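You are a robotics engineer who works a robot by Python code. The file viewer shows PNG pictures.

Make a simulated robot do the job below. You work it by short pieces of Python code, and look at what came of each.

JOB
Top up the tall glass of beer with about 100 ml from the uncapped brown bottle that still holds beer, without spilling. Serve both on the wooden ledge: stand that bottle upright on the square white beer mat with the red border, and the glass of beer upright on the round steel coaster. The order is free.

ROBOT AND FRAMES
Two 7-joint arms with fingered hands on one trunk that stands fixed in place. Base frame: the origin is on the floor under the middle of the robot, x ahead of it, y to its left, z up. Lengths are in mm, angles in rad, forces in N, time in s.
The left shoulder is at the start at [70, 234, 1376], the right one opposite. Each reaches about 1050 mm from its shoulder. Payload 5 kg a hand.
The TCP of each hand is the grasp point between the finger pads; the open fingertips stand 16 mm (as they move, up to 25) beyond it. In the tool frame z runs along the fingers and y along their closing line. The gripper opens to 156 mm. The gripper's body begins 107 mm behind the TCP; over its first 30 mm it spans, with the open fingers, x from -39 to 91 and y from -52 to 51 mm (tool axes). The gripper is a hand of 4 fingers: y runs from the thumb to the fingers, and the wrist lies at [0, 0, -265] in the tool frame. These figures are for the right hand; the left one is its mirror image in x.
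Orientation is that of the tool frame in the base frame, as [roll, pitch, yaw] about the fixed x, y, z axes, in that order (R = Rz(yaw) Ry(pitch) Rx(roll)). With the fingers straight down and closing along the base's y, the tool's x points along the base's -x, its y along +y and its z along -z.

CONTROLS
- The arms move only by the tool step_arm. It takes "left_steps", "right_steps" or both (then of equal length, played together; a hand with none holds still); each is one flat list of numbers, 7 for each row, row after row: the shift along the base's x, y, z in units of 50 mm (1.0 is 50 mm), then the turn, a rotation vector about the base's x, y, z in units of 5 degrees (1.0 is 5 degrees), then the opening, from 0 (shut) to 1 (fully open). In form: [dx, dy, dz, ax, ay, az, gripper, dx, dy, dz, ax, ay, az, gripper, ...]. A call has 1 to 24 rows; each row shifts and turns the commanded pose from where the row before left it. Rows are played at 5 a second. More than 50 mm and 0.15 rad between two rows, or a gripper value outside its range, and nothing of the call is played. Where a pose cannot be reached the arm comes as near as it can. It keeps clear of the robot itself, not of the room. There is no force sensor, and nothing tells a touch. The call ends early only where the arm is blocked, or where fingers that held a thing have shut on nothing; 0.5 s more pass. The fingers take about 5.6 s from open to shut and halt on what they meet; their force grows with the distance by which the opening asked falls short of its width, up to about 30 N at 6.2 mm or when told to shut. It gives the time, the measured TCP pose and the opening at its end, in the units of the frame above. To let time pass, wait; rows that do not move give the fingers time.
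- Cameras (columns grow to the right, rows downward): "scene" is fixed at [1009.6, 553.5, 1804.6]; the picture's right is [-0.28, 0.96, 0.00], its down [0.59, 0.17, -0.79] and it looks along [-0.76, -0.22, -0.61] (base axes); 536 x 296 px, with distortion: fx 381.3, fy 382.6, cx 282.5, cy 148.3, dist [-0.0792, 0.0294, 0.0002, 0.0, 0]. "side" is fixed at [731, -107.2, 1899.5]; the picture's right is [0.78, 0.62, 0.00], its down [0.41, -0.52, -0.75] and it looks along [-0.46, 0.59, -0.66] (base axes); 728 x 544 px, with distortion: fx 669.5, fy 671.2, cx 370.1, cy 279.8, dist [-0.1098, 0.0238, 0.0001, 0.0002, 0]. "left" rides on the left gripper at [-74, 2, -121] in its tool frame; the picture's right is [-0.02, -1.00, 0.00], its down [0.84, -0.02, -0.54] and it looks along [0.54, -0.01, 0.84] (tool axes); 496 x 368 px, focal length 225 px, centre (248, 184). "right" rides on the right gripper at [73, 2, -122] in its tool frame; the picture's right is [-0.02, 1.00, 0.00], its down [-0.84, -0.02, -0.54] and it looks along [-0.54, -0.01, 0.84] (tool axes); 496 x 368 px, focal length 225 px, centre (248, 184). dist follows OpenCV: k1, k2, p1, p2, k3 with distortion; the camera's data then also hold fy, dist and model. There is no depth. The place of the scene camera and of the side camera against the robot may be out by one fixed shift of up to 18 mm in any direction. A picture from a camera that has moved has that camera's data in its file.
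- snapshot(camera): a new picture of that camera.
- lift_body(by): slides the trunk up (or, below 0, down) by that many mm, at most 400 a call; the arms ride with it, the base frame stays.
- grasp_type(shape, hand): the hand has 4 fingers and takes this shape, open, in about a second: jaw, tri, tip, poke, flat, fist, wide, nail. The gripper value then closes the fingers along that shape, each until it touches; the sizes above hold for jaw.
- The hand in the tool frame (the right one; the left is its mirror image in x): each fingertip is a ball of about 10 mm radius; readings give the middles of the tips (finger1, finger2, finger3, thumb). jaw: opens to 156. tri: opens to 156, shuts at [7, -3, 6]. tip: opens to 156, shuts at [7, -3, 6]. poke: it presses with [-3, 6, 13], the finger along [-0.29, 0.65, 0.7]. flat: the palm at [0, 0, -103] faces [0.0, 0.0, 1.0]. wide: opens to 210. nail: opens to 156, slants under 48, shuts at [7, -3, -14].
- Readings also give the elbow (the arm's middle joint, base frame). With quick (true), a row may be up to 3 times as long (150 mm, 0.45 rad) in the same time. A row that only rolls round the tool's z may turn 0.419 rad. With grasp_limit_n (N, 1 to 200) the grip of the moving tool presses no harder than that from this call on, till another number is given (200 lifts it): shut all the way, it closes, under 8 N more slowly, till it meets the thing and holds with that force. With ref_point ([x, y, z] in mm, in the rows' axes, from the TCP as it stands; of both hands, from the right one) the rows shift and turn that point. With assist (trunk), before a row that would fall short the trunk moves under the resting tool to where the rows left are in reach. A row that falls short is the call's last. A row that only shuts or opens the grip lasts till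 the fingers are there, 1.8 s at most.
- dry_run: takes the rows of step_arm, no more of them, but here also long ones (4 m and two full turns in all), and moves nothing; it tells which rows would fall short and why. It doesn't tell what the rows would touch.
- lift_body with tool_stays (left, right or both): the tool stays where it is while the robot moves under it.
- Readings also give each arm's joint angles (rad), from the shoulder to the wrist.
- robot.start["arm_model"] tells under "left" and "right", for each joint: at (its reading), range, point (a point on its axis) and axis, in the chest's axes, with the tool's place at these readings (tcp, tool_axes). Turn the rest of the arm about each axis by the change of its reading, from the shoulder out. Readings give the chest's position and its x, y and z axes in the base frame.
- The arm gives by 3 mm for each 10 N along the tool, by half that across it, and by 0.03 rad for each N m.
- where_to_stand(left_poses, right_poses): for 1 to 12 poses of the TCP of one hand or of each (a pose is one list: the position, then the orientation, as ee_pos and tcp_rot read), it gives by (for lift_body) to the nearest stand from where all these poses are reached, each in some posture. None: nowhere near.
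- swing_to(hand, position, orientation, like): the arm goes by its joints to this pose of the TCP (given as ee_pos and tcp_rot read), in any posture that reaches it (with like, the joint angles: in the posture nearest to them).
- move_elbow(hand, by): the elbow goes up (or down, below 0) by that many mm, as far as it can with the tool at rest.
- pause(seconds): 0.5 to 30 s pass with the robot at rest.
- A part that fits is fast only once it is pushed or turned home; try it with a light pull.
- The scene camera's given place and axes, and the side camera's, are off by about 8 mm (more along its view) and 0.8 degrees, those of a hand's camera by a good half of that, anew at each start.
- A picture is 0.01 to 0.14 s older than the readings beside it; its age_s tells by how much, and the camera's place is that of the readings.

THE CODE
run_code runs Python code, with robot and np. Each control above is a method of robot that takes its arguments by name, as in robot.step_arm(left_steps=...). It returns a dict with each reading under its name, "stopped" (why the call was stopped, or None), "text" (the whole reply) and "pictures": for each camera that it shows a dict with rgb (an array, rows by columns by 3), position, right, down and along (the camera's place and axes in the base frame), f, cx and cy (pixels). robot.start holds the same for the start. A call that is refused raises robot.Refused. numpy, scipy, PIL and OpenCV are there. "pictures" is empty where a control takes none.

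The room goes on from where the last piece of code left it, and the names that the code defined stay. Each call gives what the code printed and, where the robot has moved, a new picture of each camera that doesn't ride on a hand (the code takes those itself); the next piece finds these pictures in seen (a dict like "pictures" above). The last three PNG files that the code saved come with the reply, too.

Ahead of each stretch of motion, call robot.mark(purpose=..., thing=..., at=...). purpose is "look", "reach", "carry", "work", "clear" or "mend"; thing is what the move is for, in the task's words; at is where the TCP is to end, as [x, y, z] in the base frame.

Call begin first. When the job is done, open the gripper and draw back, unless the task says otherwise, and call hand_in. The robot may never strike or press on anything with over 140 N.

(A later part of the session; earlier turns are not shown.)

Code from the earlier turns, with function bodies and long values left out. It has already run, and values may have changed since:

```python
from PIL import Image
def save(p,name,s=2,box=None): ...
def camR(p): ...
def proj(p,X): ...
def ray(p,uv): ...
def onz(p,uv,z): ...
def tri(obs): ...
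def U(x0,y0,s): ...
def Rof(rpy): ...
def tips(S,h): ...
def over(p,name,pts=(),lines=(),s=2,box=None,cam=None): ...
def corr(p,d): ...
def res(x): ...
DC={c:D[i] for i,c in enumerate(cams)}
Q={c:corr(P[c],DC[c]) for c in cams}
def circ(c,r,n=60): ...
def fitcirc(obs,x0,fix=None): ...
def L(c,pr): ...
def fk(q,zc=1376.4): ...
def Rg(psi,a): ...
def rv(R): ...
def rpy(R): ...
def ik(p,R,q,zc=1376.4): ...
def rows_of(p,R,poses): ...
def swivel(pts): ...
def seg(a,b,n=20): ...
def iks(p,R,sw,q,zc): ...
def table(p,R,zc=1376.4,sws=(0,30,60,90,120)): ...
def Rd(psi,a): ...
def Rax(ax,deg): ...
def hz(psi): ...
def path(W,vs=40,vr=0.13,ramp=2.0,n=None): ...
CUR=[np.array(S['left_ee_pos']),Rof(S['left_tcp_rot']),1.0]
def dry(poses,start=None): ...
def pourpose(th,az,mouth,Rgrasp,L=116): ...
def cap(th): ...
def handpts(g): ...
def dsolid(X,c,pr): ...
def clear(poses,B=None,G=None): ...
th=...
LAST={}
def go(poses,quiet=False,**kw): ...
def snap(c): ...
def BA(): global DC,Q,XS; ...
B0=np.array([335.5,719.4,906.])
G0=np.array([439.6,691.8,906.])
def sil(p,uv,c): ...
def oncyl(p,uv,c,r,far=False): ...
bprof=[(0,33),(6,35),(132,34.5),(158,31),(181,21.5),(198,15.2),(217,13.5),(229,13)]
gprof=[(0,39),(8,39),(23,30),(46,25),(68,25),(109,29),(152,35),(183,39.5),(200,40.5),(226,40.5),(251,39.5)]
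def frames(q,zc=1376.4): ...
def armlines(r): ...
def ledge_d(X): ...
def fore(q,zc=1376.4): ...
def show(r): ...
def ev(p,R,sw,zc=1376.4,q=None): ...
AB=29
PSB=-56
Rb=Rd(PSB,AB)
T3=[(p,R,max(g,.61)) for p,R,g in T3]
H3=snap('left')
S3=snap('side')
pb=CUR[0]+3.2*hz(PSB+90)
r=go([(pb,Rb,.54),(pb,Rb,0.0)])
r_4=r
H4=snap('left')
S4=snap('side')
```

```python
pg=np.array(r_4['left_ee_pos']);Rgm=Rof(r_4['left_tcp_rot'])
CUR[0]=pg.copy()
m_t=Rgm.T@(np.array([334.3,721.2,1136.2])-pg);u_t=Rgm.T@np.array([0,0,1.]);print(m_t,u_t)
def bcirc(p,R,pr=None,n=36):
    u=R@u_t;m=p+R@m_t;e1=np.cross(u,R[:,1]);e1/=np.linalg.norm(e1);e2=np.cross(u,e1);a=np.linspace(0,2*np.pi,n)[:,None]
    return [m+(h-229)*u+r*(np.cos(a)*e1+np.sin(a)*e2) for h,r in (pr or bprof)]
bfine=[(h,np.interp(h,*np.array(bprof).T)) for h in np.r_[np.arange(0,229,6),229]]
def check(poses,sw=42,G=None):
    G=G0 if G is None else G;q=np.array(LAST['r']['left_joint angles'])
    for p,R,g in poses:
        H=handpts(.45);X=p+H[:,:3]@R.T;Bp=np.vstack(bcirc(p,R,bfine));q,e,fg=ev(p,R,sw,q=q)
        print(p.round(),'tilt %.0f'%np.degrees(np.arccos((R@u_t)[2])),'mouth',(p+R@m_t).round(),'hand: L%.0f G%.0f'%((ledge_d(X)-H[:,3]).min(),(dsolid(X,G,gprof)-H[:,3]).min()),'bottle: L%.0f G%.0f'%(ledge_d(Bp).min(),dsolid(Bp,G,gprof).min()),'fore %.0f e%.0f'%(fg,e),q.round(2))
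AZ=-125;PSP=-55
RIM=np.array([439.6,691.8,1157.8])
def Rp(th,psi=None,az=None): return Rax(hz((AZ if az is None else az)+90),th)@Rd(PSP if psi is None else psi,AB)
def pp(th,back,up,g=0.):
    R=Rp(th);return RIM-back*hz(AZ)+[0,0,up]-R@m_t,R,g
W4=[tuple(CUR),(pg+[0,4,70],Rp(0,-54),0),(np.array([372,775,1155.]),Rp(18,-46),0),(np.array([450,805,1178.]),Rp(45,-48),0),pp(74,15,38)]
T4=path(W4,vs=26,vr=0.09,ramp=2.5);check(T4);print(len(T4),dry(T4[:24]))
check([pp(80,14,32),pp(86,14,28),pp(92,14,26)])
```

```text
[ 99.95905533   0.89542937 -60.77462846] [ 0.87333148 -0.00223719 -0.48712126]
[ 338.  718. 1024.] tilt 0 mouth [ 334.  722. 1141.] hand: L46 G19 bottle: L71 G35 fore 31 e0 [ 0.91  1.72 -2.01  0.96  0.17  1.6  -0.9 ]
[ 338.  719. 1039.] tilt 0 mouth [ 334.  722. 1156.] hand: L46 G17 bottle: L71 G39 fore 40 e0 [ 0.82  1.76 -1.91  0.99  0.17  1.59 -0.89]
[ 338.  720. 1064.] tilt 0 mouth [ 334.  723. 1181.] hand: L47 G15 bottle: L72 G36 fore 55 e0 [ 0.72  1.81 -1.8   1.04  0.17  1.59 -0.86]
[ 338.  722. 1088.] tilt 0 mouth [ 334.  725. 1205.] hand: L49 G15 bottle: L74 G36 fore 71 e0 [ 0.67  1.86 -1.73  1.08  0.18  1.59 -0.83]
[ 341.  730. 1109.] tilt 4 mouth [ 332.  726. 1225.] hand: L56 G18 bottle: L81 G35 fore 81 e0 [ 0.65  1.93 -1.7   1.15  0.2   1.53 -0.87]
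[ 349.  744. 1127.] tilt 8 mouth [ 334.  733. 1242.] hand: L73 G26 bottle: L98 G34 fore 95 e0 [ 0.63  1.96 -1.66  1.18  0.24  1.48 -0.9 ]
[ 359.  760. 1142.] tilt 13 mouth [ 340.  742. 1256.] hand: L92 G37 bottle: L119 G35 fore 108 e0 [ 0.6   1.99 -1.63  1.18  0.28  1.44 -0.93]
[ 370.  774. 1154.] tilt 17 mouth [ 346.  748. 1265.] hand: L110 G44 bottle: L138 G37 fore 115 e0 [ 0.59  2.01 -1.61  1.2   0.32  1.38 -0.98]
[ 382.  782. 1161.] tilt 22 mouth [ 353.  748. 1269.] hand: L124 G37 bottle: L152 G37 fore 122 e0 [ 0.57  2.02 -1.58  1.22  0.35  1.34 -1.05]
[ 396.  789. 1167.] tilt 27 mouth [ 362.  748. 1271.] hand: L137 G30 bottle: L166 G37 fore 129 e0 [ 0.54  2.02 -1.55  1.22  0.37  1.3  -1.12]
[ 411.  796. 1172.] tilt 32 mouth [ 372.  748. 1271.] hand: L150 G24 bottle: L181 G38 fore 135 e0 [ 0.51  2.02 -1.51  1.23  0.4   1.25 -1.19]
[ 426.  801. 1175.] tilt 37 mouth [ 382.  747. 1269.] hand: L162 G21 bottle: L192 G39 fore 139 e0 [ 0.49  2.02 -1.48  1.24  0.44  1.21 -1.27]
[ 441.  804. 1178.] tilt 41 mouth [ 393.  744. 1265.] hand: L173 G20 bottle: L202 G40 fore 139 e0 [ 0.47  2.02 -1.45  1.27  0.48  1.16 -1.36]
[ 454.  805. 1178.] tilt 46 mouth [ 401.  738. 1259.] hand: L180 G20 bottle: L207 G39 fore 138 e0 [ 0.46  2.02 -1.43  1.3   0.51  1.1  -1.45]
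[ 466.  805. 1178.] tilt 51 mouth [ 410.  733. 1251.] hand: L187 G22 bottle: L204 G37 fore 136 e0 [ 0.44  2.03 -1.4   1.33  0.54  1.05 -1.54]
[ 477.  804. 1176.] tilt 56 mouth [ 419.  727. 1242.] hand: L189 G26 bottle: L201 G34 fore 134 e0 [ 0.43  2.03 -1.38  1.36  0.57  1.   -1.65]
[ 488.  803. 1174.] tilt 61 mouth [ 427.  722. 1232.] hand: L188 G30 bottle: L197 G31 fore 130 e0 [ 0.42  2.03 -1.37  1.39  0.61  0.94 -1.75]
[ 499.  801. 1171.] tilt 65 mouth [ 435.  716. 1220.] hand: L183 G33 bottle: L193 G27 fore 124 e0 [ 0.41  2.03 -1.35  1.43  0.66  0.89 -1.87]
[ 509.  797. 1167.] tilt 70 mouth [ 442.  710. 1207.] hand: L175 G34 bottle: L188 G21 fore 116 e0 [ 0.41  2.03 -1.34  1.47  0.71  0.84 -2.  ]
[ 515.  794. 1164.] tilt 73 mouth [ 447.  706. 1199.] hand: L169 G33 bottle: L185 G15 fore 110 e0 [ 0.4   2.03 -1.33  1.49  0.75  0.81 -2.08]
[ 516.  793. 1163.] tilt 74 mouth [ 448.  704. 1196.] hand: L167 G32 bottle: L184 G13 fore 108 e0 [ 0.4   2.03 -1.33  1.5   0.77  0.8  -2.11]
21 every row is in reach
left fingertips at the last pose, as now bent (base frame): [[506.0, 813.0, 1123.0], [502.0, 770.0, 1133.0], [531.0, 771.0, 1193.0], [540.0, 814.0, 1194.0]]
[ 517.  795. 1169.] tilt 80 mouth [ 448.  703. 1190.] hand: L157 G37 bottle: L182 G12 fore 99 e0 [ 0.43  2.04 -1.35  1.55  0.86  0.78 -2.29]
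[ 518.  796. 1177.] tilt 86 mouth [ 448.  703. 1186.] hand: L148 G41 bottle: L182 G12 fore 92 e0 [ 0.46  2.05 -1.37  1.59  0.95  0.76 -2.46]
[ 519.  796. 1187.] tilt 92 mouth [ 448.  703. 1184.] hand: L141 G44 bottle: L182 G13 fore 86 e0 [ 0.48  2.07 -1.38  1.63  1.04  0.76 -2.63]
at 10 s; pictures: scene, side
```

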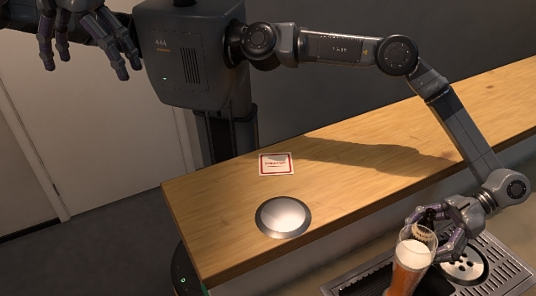

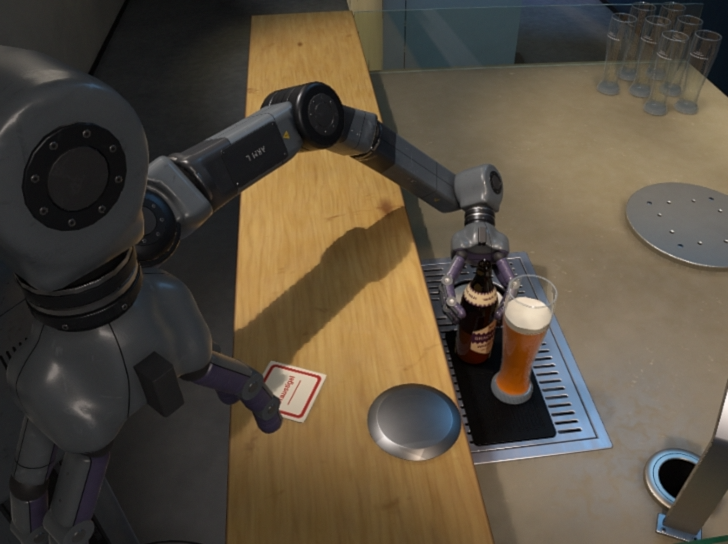

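```python
robot.mark(purpose='carry',thing='uncapped brown bottle',at=pp(72,15,46)[0].tolist())
r=go(path([tuple(CUR),(pg+[-4,5,70],Rp(0,-54),0)],vs=26,ramp=2));r_5=r
H5=snap('left');S5=snap('side');C5=snap('scene')
def meas(r): return np.array(r['left_ee_pos']),Rof(r['left_tcp_rot'])
over(H5,'a.png',tips(r,'left'),lines=bcirc(*meas(r)),s=2.5)
over(S5,'b.png',lines=bcirc(*meas(r)),s=6,box=(420,190,580,390))
over(C5,'c.png',lines=bcirc(*meas(r)),s=8,box=(385,160,510,296))
```

```text
t 11.5 stop None pos [331.7, 724.1, 1086.5] err [-2.   0.9 -2.8] roterr deg [-0.02  0.28 -0.23] w 56.9
 q [ 0.806  1.866 -1.812  1.073  0.112  1.595 -0.805] elbow [14.1, 579.1, 1421.2] sw 46 chest [0.0, 0.9, 1374.9] fore gap 68
 tips [[-22.5, 39.9, 6.3], [21.4, 34.6, 4.9], [21.8, -32.5, 4.7], [-21.7, -38.3, 6.4]]
at 11 s; pictures: scene, side, a.png, b.png, c.png
```

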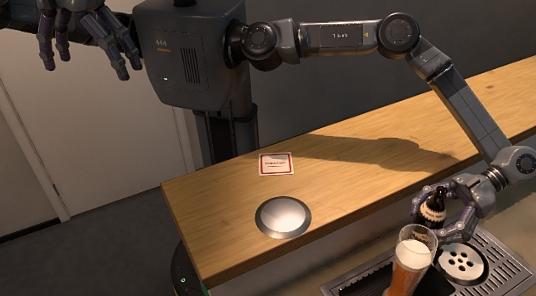

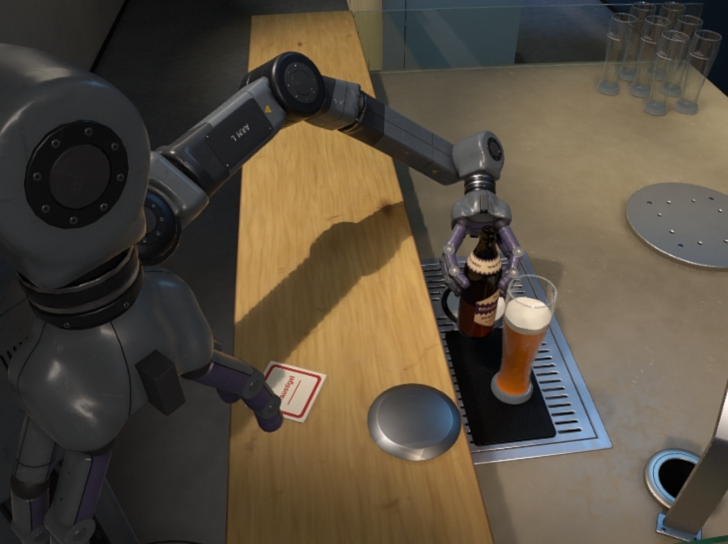

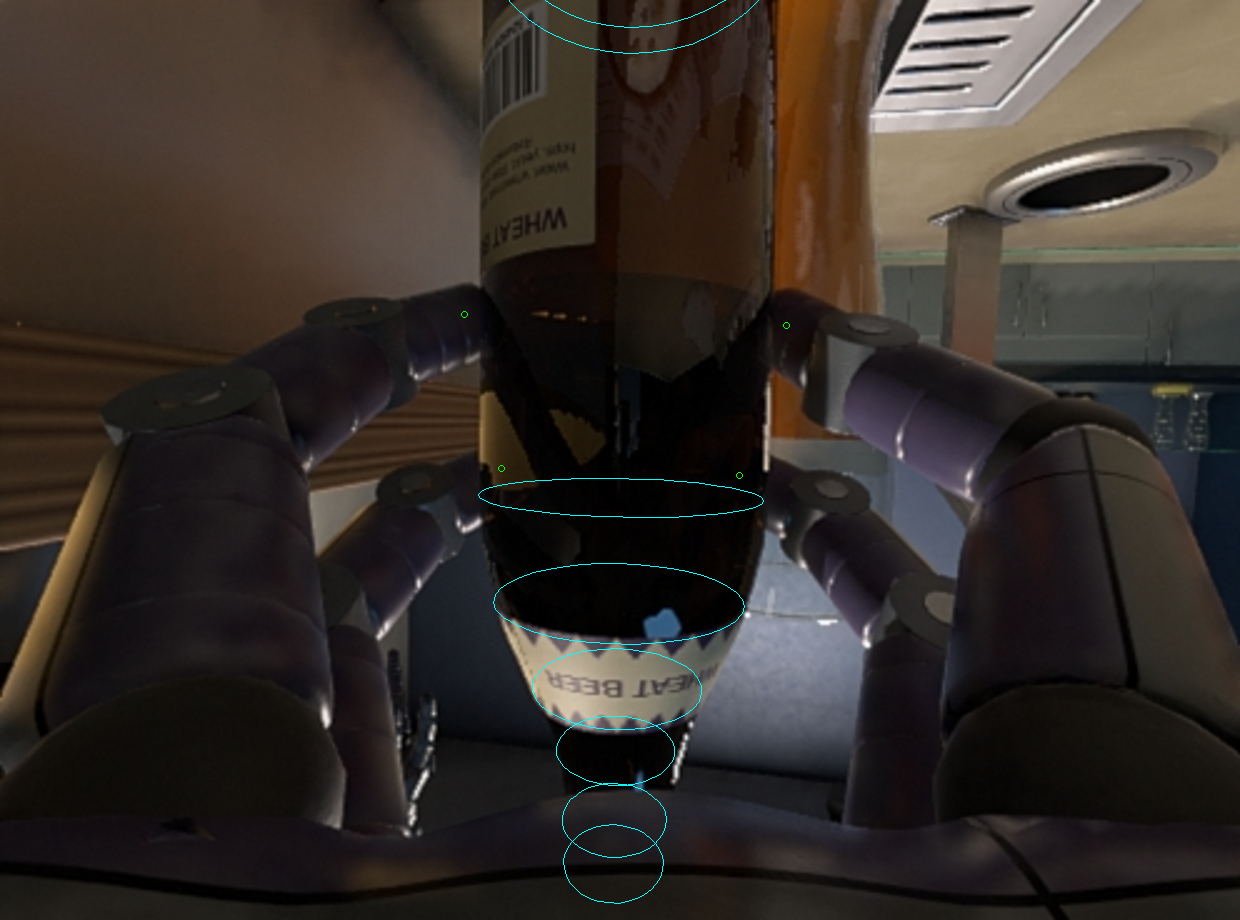

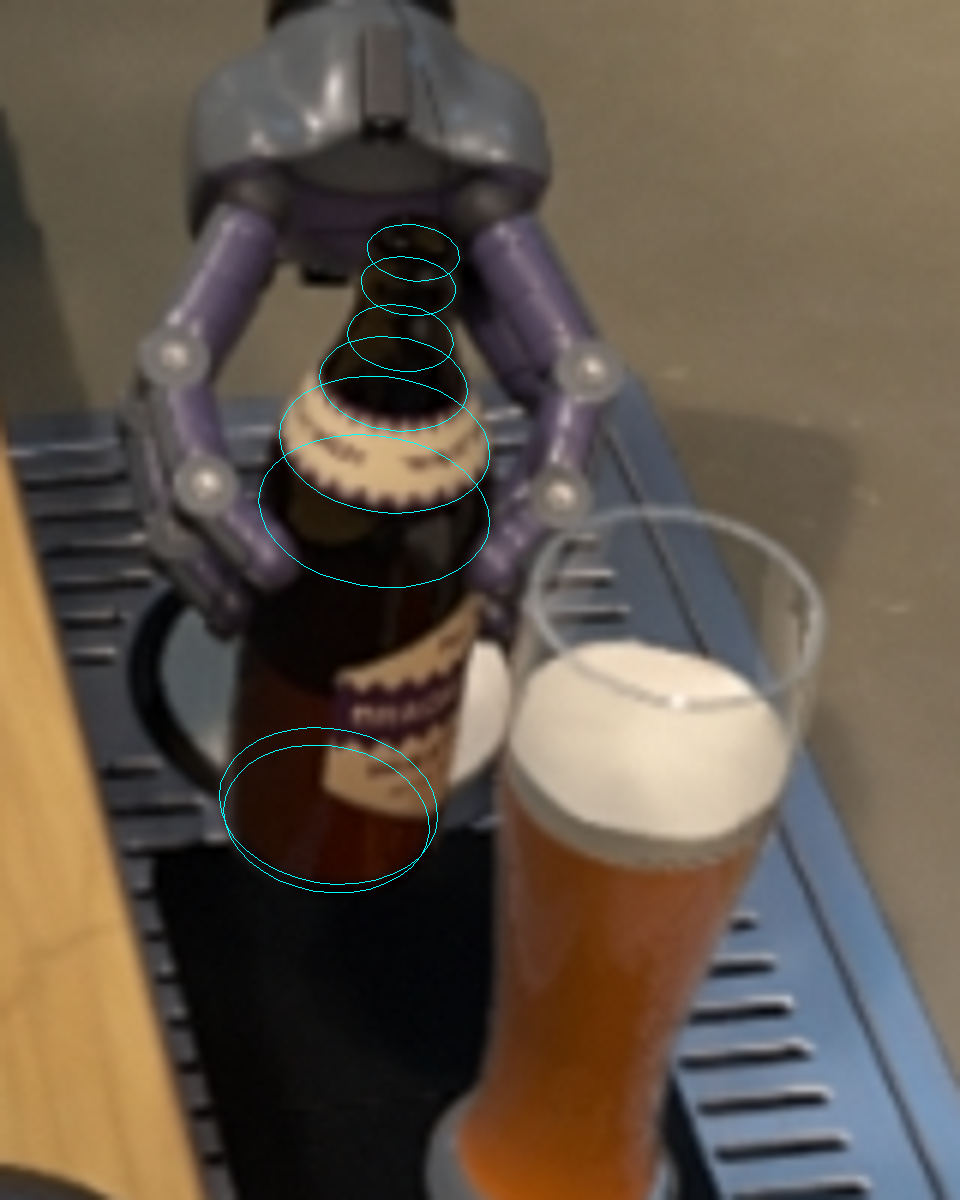

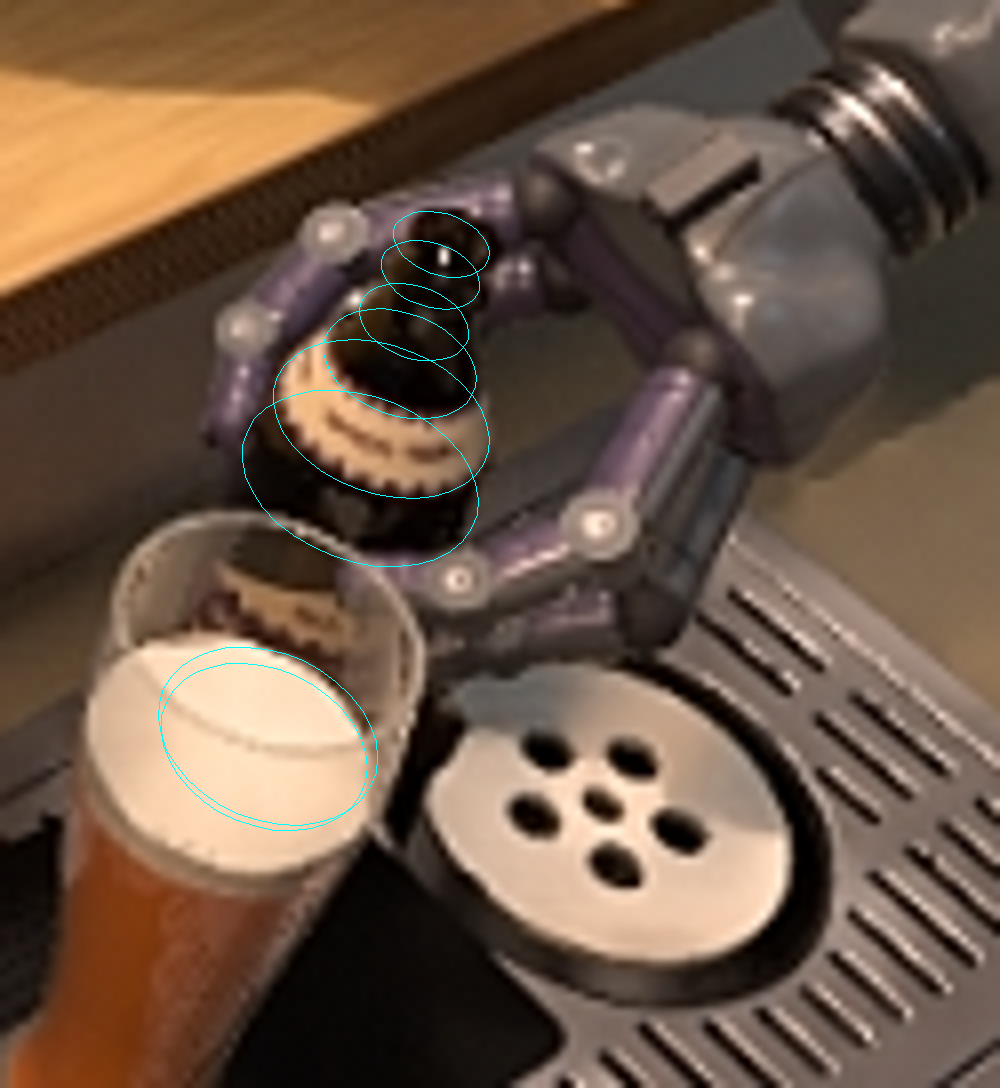

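```python
W4=[tuple(CUR),(np.array([372,777,1158.]),Rp(18,-46),0),(np.array([450,807,1183.]),Rp(45,-48),0),pp(70,16,51)]
T4=path(W4,vs=26,vr=0.09,ramp=2.5);print(len(T4),dry(T4))
r=go(T4);r_6=r
H6=snap('left');S6=snap('side');C6=snap('scene')
over(H6,'a.png',tips(r,'left'),lines=bcirc(*meas(r))+[circ(RIM,39)],s=2.5)
over(S6,'b.png',lines=bcirc(*meas(r),[(0,34),(229,13)]),s=6,box=(470,150,660,350))
over(C6,'c.png',lines=bcirc(*meas(r),[(0,34),(229,13)]),s=8,box=(385,160,536,296))
```

```text
17 every row is in reach
left fingertips at the last pose, as now bent (base frame): [[504.0, 809.0, 1127.0], [500.0, 766.0, 1139.0], [531.0, 771.0, 1198.0], [540.0, 814.0, 1196.0]]
t 16.2 stop None pos [512.6, 791.4, 1168.8] err [-2.9 -0.6  0.7] roterr deg [ 0.02  0.26 -0.02] w 56.7
 q [ 1.199  1.969 -1.733  1.375  0.049  0.773 -1.607] elbow [-30.1, 570.0, 1412.2] sw 71 chest [0.2, 1.9, 1376.4] fore gap 117
 tips [[-22.5, 39.9, 6.3], [21.4, 34.6, 4.9], [21.8, -32.5, 4.7], [-22.1, -38.5, 4.9]]
at 16 s; pictures: scene, side, a.png, b.png, c.png
```

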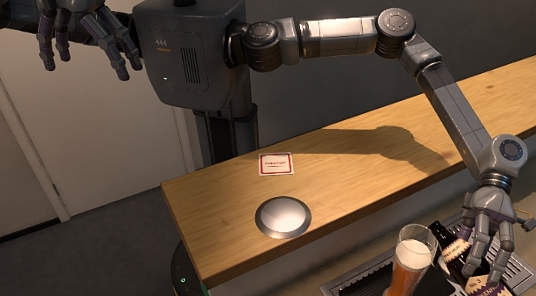

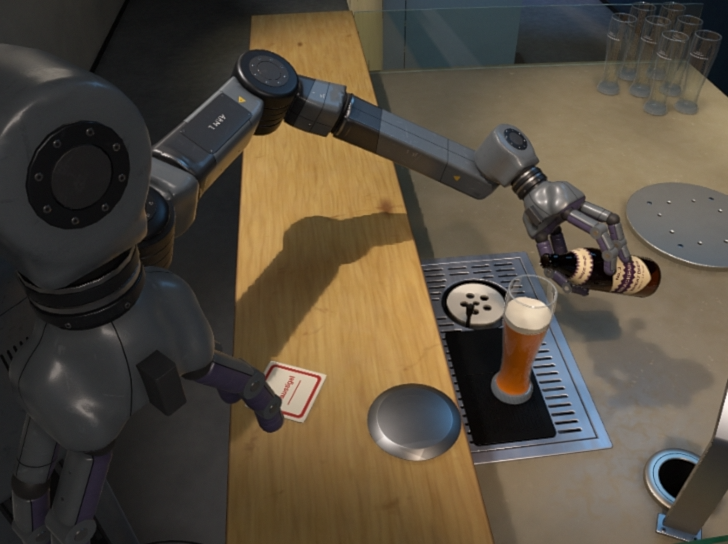

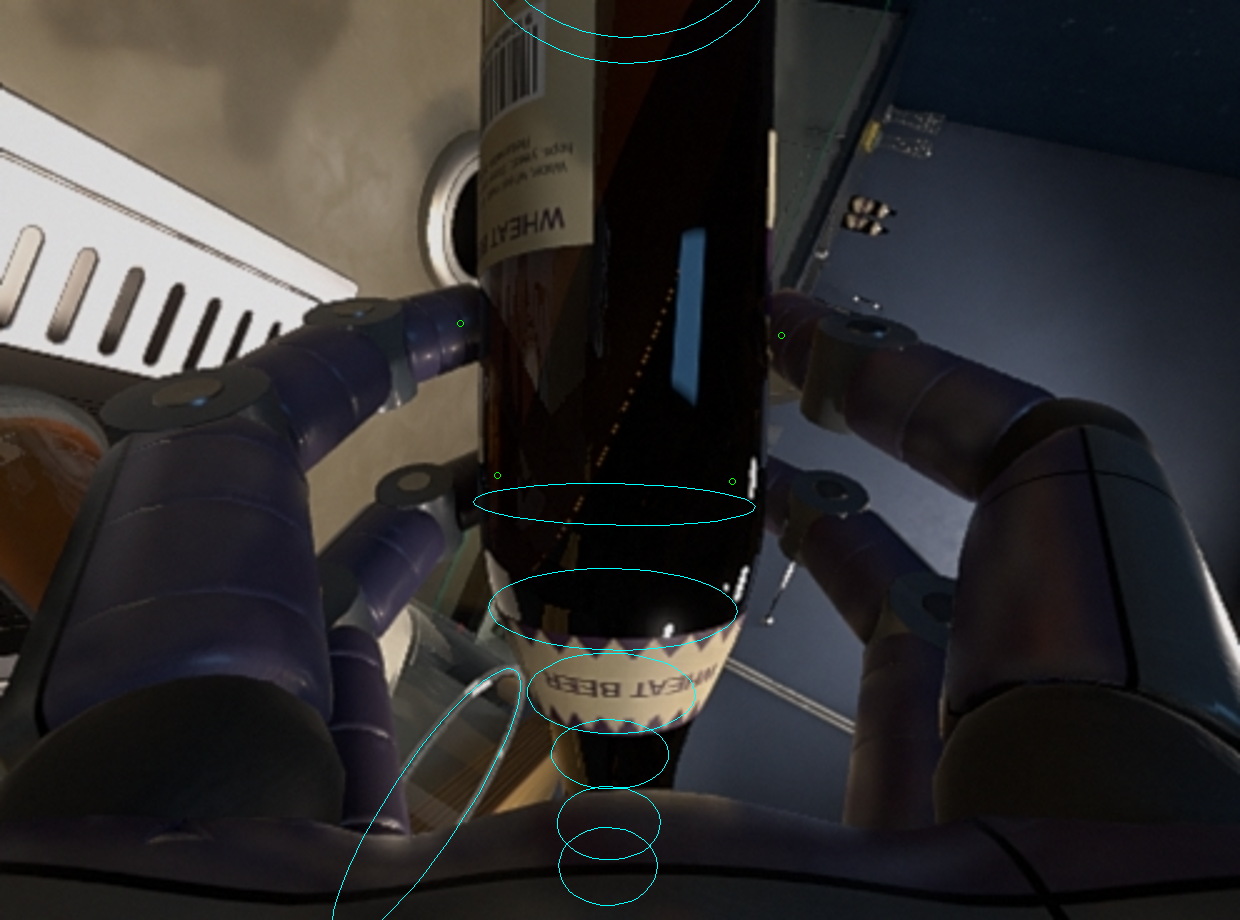

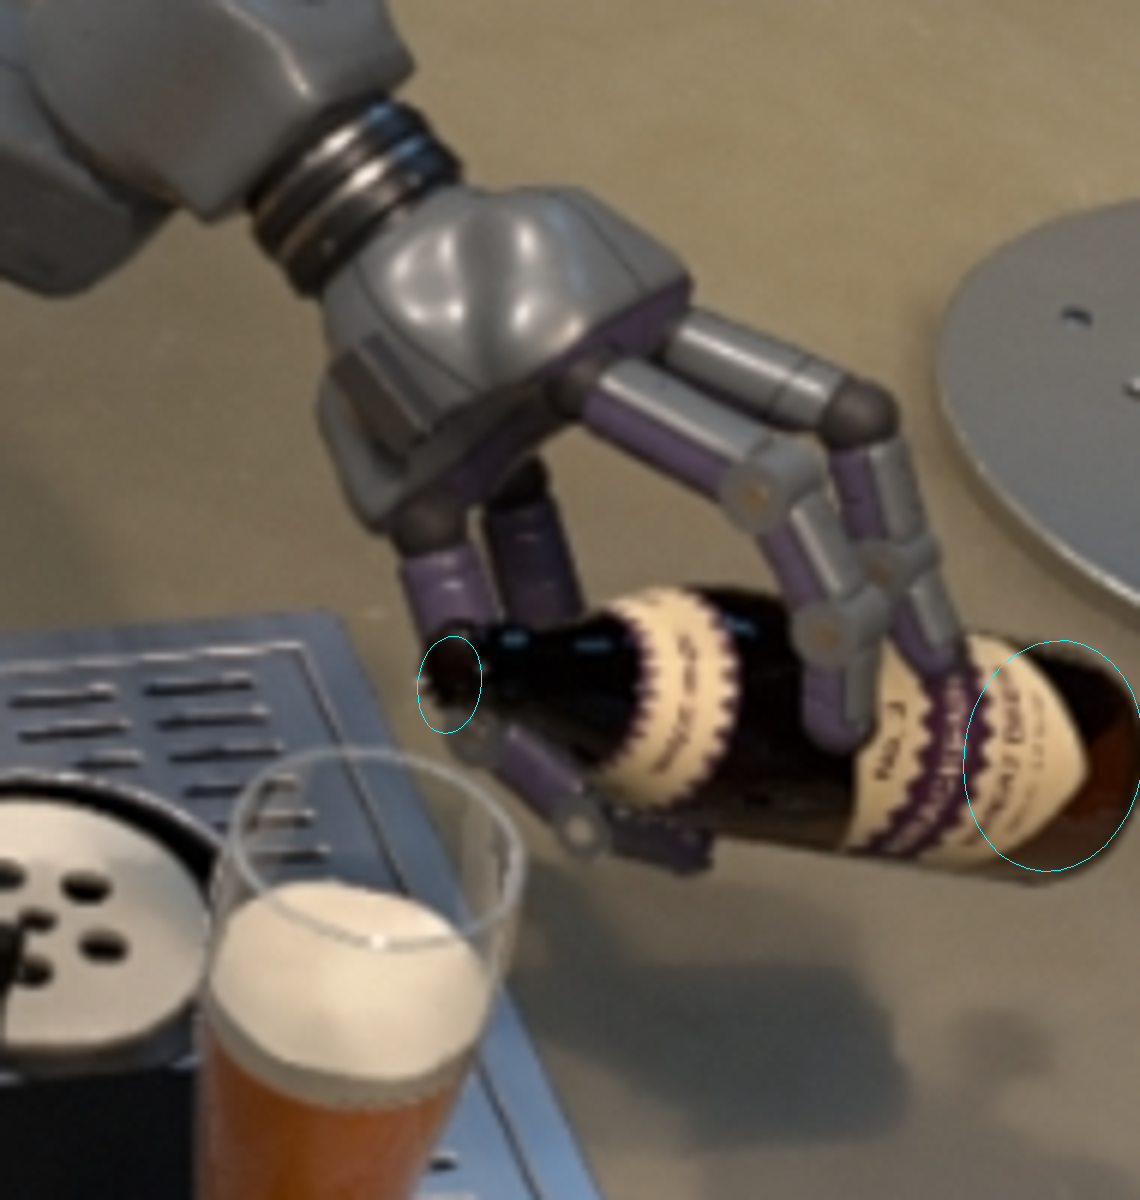

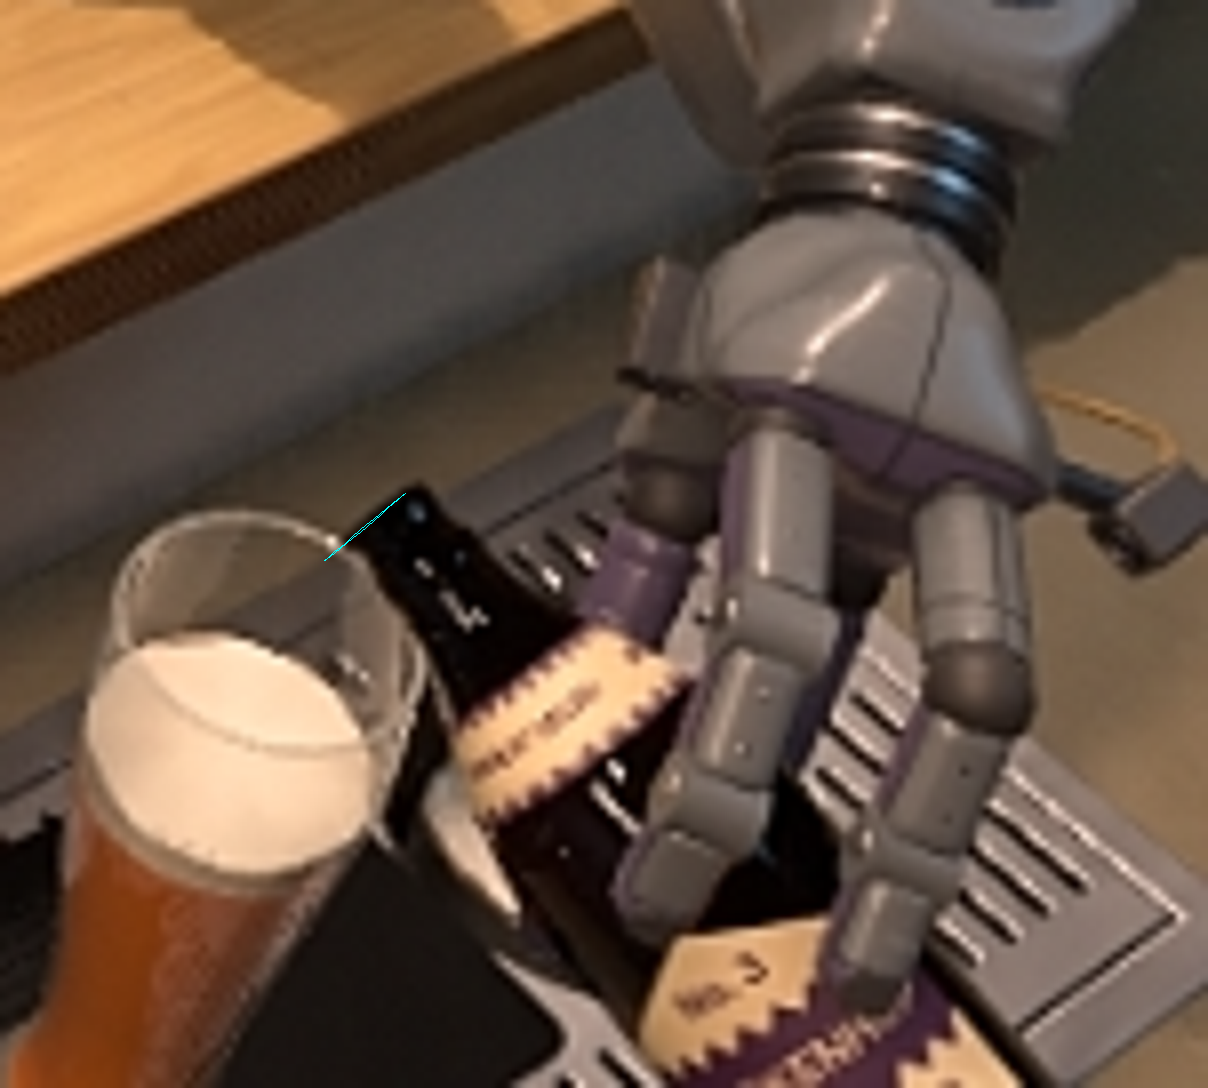

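```python
M=tri([(S6,(470+452/6,150+672/6)),(C6,(385+381/8,160+513/8))]);p6,R6=meas(r_6)
print('mouth seen',M,'model',p6+R6@m_t,'cmd',CUR[0]+CUR[1]@m_t,proj(S6,M)-(470+452/6,150+672/6))
from scipy.ndimage import map_coordinates
ZS=np.arange(1070,1156,.25)
def strip(p,c=None,dz=0,span=30):
    c=G0 if c is None else c
    a0=np.arctan2(*(p['position']-c)[[1,0]]);A=a0+np.radians(np.linspace(-span,span,21));im=np.asarray(p['rgb']).astype(float)
    X=np.stack(np.broadcast_arrays(c[0]+39*np.cos(A)[None],c[1]+39*np.sin(A)[None],ZS[:,None]+dz),-1).reshape(-1,3)
    uv=proj(p,X)-.5
    return np.stack([map_coordinates(im[...,k],[uv[:,1],uv[:,0]],order=1).reshape(len(ZS),-1).mean(1) for k in range(3)],1)
def level(p,**kw):
    s=strip(p,**kw);sat=s[:,0]-s[:,2];b=s[:,2]/s[:,0]
    lo=np.median(b[:40]);i=np.argmax(b>(lo+0.8)/2);zb=ZS[i]
    g=np.gradient(np.convolve(s.sum(1),np.ones(5)/5,'same'));j=i+20+np.argmax(g[i+20:min(i+130,len(g)-4)]) if i+25<len(g)-4 else i
    return zb,ZS[j]
for p in (Q['side'],S4,S5,S6,Q['scene'],C5,C6): print(level(p))
print(strip(S6)[::12].round())
hh=np.arange(6,229,1.)+.5
rin=np.interp(hh,[0,6,132,158,181,198,212,229],[29,32,31.7,28,18.5,12,9.5,9])
def cap(th):
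    t=np.radians(th);zl=229*np.cos(t)-9*np.sin(t)
    d=np.clip((zl-hh*np.cos(t))/np.sin(t)/rin,-1,1)
    return (rin**2*(np.arccos(-d)+d*np.sqrt(1-d*d))).sum()/1000
print('held',(np.pi*rin**2)[hh<83.5].sum()/1000,[(t,round(cap(t))) for t in range(80,98,1)])
```

```text
mouth seen [ 444.63301371  707.01748894 1213.02681569] model [ 446.03999969  704.35006878 1209.76639884] cmd [ 448.77722298  704.90643271 1208.8       ] [[-0.12205628 -0.60670843]]
(np.float64(1094.0), np.float64(1106.75))
(np.float64(1094.0), np.float64(1106.25))
(np.float64(1094.0), np.float64(1106.25))
(np.float64(1094.0), np.float64(1106.25))
(np.float64(1095.25), np.float64(1106.5))
(np.float64(1095.25), np.float64(1106.0))
(np.float64(1095.25), np.float64(1106.0))
[[108.  59.  27.]
 [108.  59.  26.]
 [108.  58.  26.]
 [109.  58.  25.]
 [109.  58.  24.]
 [109.  58.  23.]
 [108.  57.  23.]
 [108.  63.  32.]
 [118.  86.  62.]
 [118.  99.  80.]
 [116. 102.  84.]
 [118. 104.  86.]
 [153. 137. 116.]
 [194. 177. 153.]
 [200. 182. 157.]
 [202. 183. 158.]
 [205. 185. 160.]
 [208. 188. 162.]
 [212. 192. 165.]
 [216. 196. 169.]
 [222. 201. 173.]
 [225. 205. 177.]
 [228. 207. 179.]
 [228. 208. 179.]
 [229. 209. 180.]
 [230. 210. 181.]
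 [230. 210. 181.]
 [229. 209. 181.]
 [219. 201. 176.]]
held 246.29184552002903 [(80, 415), (81, 393), (82, 370), (83, 346), (84, 320), (85, 295), (86, 268), (87, 242), (88, 216), (89, 190), (90, 165), (91, 140), (92, 116), (93, 94), (94, 73), (95, 54), (96, 37), (97, 26)]
at 16 s; pictures: none, as the robot has not moved
```

```python
OFF=np.array([-3.8,1.5,3.0])
def pq(th,back,up):
    p,R,g=pp(th,back,up);return p-OFF,R,g
robot.mark(purpose='work',thing='pour beer from the bottle into the tall glass',at=pq(91,13,26)[0].tolist())
T5=path([tuple(CUR),pq(82,13,31)],vs=10,vr=0.05,ramp=2);check(T5,sw=71)
r=go(T5);r_7=r;print(r['pictures'].keys())
H7=snap('left');S7=snap('side');C7=snap('scene');print(level(S7),level(C7))
over(H7,'a.png',lines=[circ(RIM,39)],s=2.5)
Mx=CUR[0]+CUR[1]@m_t+OFF
over(S7,'b.png',[Mx],s=7,box=(480,220,630,350))
over(C7,'c.png',[Mx],s=9,box=(385,195,500,296))
```

```text
[ 516.  792. 1168.] tilt 70 mouth [ 449.  705. 1208.] hand: L179 G30 bottle: L189 G20 fore 114 e0 [ 1.21  1.96 -1.75  1.37  0.06  0.77 -1.63]
[ 517.  792. 1168.] tilt 72 mouth [ 449.  704. 1204.] hand: L175 G31 bottle: L187 G19 fore 110 e0 [ 1.22  1.97 -1.76  1.38  0.08  0.75 -1.68]
[ 518.  792. 1168.] tilt 75 mouth [ 449.  703. 1200.] hand: L169 G32 bottle: L186 G17 fore 105 e0 [ 1.23  1.97 -1.77  1.41  0.11  0.72 -1.74]
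[ 519.  793. 1169.] tilt 77 mouth [ 450.  702. 1195.] hand: L164 G34 bottle: L184 G15 fore 99 e0 [ 1.25  1.98 -1.79  1.43  0.15  0.7  -1.81]
[ 520.  793. 1169.] tilt 79 mouth [ 450.  701. 1190.] hand: L158 G35 bottle: L183 G12 fore 94 e0 [ 1.26  1.99 -1.8   1.44  0.19  0.68 -1.88]
[ 521.  793. 1169.] tilt 81 mouth [ 451.  701. 1187.] hand: L154 G36 bottle: L182 G11 fore 90 e0 [ 1.27  1.99 -1.82  1.46  0.22  0.66 -1.94]
[ 521.  793. 1169.] tilt 82 mouth [ 451.  701. 1186.] hand: L152 G37 bottle: L182 G10 fore 88 e0 [ 1.27  1.99 -1.82  1.46  0.23  0.66 -1.96]
t 18.1 stop None pos [520.0, 793.7, 1168.0] err [-1.1  0.7 -0.8] roterr deg [-0.01  0.15  0.02] w 56.7
 q [ 1.367  2.    -1.868  1.456  0.136  0.654 -1.902] elbow [-48.2, 567.8, 1391.5] sw 74 chest [0.2, 2.0, 1376.4] fore gap 87
 tips [[-22.5, 39.9, 6.3], [21.4, 34.6, 4.9], [21.8, -31.7, 5.5], [-22.1, -38.5, 4.9]]
dict_keys([])
(np.float64(1094.0), np.float64(1106.25)) (np.float64(1095.25), np.float64(1106.0))
at 19 s; pictures: scene, side, a.png, b.png, c.png
```

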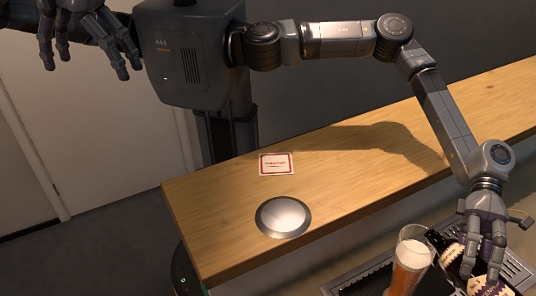

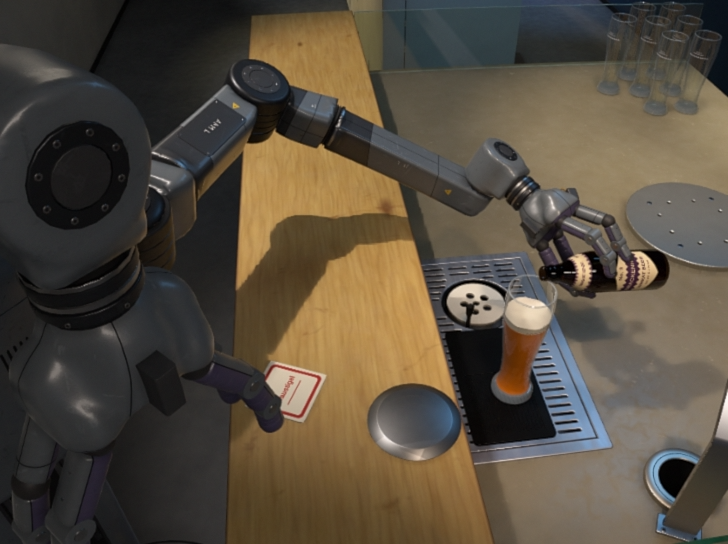

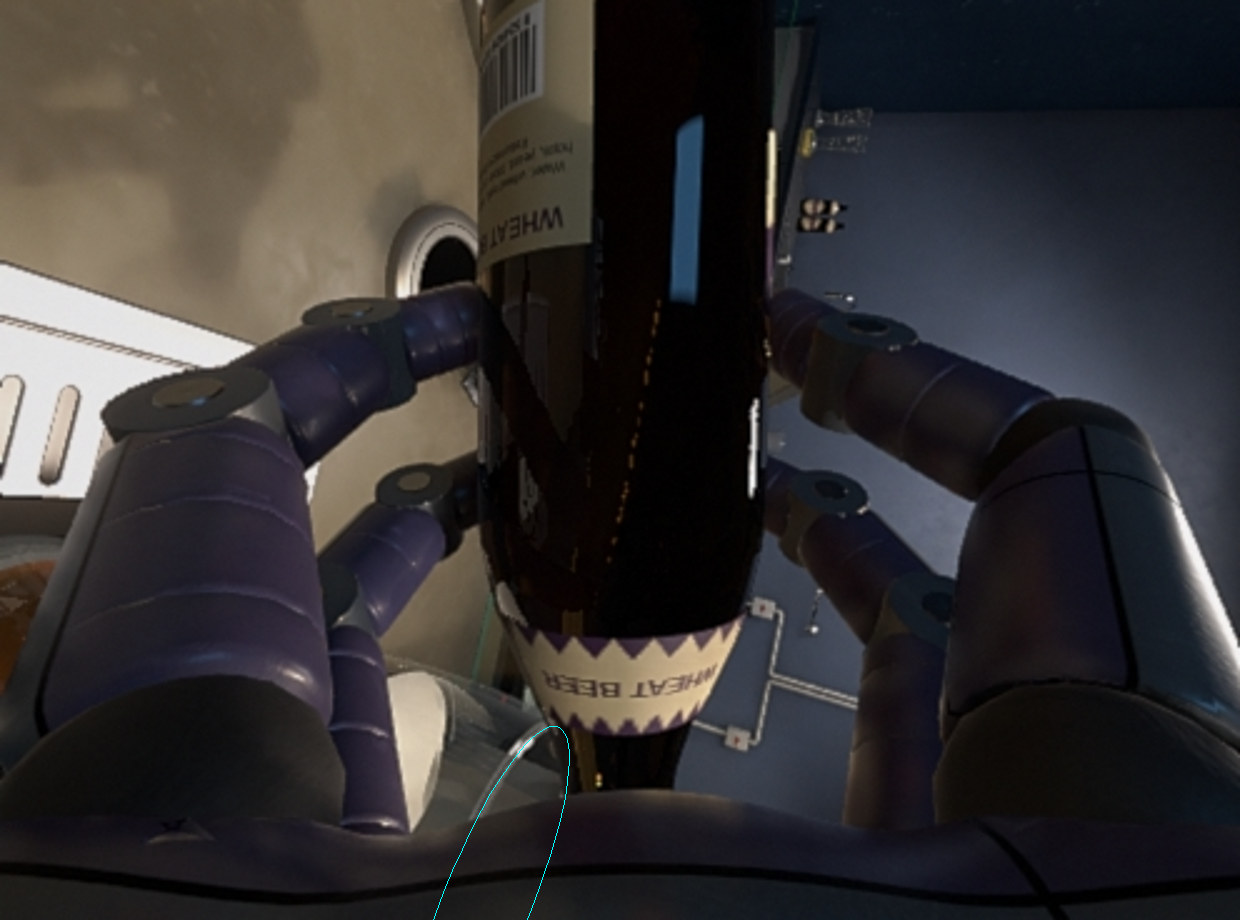

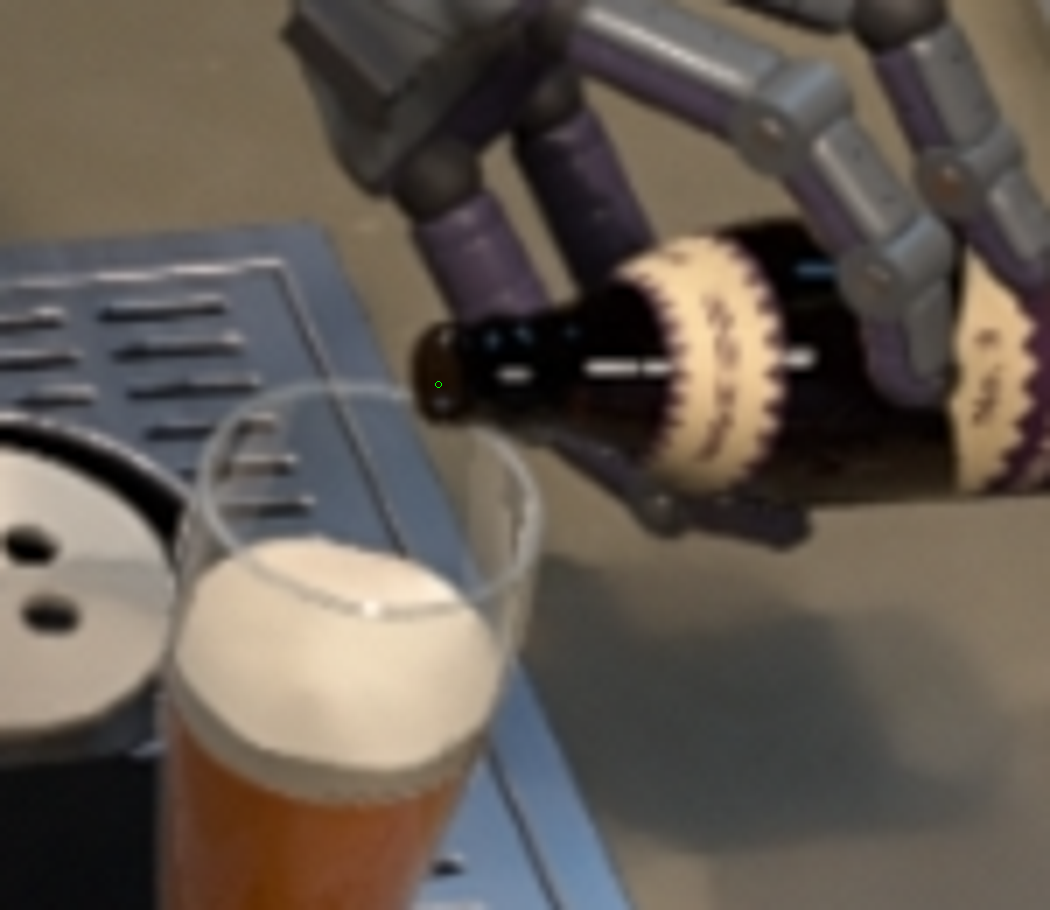

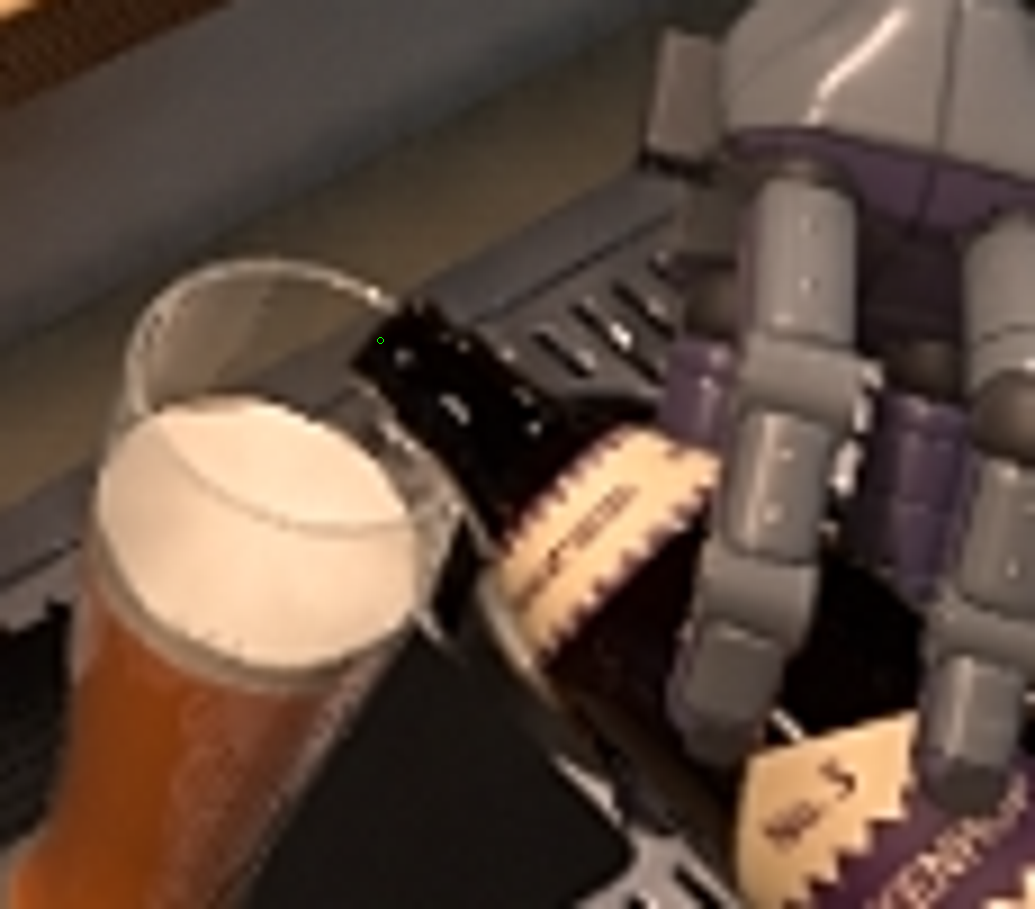

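```python
LOG=[];PICS=[]
def read():
    rr=robot.snapshot(camera='side');p=corr(rr['pictures']['side'],DC['side']);zb,zf=level(p)
    t=rr.get('t',LAST['r']['t'])-p.get('age_s',0)
    V=4.58*((zb-1094)+0.2*np.clip(zf-zb-12.25,0,30))
    LOG.append((t,th,zb,zf,V));PICS.append(p);return t,V,zf
def tilt(to,n):
    global th
    go([pq(a,np.interp(a,[70,82,86],[14,13,11]),np.interp(a,[70,82,86,92],[48,31,28,26.5])) for a in np.linspace(th,to,n+1)[1:]],quiet=True);th=to
th=82.
tilt(85,4)
why='limit'
for it in range(70):
    t,V,zf=read()
    prev=[l for l in LOG if l[0]<=t-0.9]
    rate=max((V-prev[-1][4])/(t-prev[-1][0]),0) if prev else 0
    if LAST['r']['stopped']: why='stopped';break
    if V+rate*0.85>=99: why='volume';break
    if zf>1148: why='foam';break
    if V+rate*2.0>=99 and rate>3: continue
    want=16 if V<60 else 9
    if rate<want and th<95: tilt(th+(0.9 if V<60 else 0.5),3 if V<60 else 2)
    elif th>=95 and rate<1: break
tilt(76,4)
read();print(why)
for l in LOG: print(np.round(l,2))
show(LAST['r'])
def sheet(ps,name,box=(490,240,590,360),s=3,cols=5):
    w,h=(box[2]-box[0])*s,(box[3]-box[1])*s;im=Image.new('RGB',(w*cols,h*((len(ps)+cols-1)//cols)))
    for i,p in enumerate(ps): im.paste(Image.fromarray(np.asarray(p['rgb']).astype(np.uint8)).crop(box).resize((w,h),Image.BICUBIC),(i%cols*w,i//cols*h))
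    im.save(name)
sheet([PICS[i] for i in np.unique(np.linspace(0,len(PICS)-1,15).round().astype(int))],'a.png')
```

```text
volume
[  19.83   85.   1094.   1106.25    0.  ]
[  21.57   85.9  1094.   1106.25    0.  ]
[  23.24   86.8  1094.   1106.25    0.  ]
[  25.01   87.7  1094.   1106.25    0.  ]
[  26.86   88.6  1094.   1106.25    0.  ]
[  28.12   89.5  1094.   1106.25    0.  ]
[  29.82   90.4  1095.75 1106.      8.02]
[  31.31   91.3  1097.25 1107.75   14.88]
[  33.16   92.2  1100.25 1112.     28.62]
[  34.82   93.1  1103.5  1116.75   44.43]
[  36.4    94.   1107.   1123.     62.98]
[  36.41   94.   1108.25 1125.75   70.07]
[  36.45   94.   1109.   1127.25   74.2 ]
[  36.4    94.   1109.75 1127.25   76.94]
[  36.44   94.   1110.5  1129.     81.3 ]
[  40.54   76.   1111.5  1130.75   86.56]
t 40.6 stop None pos [517.4, 790.9, 1166.0] err [-2.6 -0.5  0.7] roterr deg [-0.2   0.37  0.15] w 56.6
 q [ 1.271  1.984 -1.799  1.424  0.101  0.705 -1.756] elbow [-38.3, 570.1, 1401.6] sw 72 chest [0.4, 1.8, 1376.3] fore gap 100
 tips [[-22.5, 39.9, 6.3], [21.4, 34.6, 4.9], [21.8, -31.7, 5.5], [-22.1, -38.5, 4.9]]
at 41 s; pictures: scene, side, a.png
```

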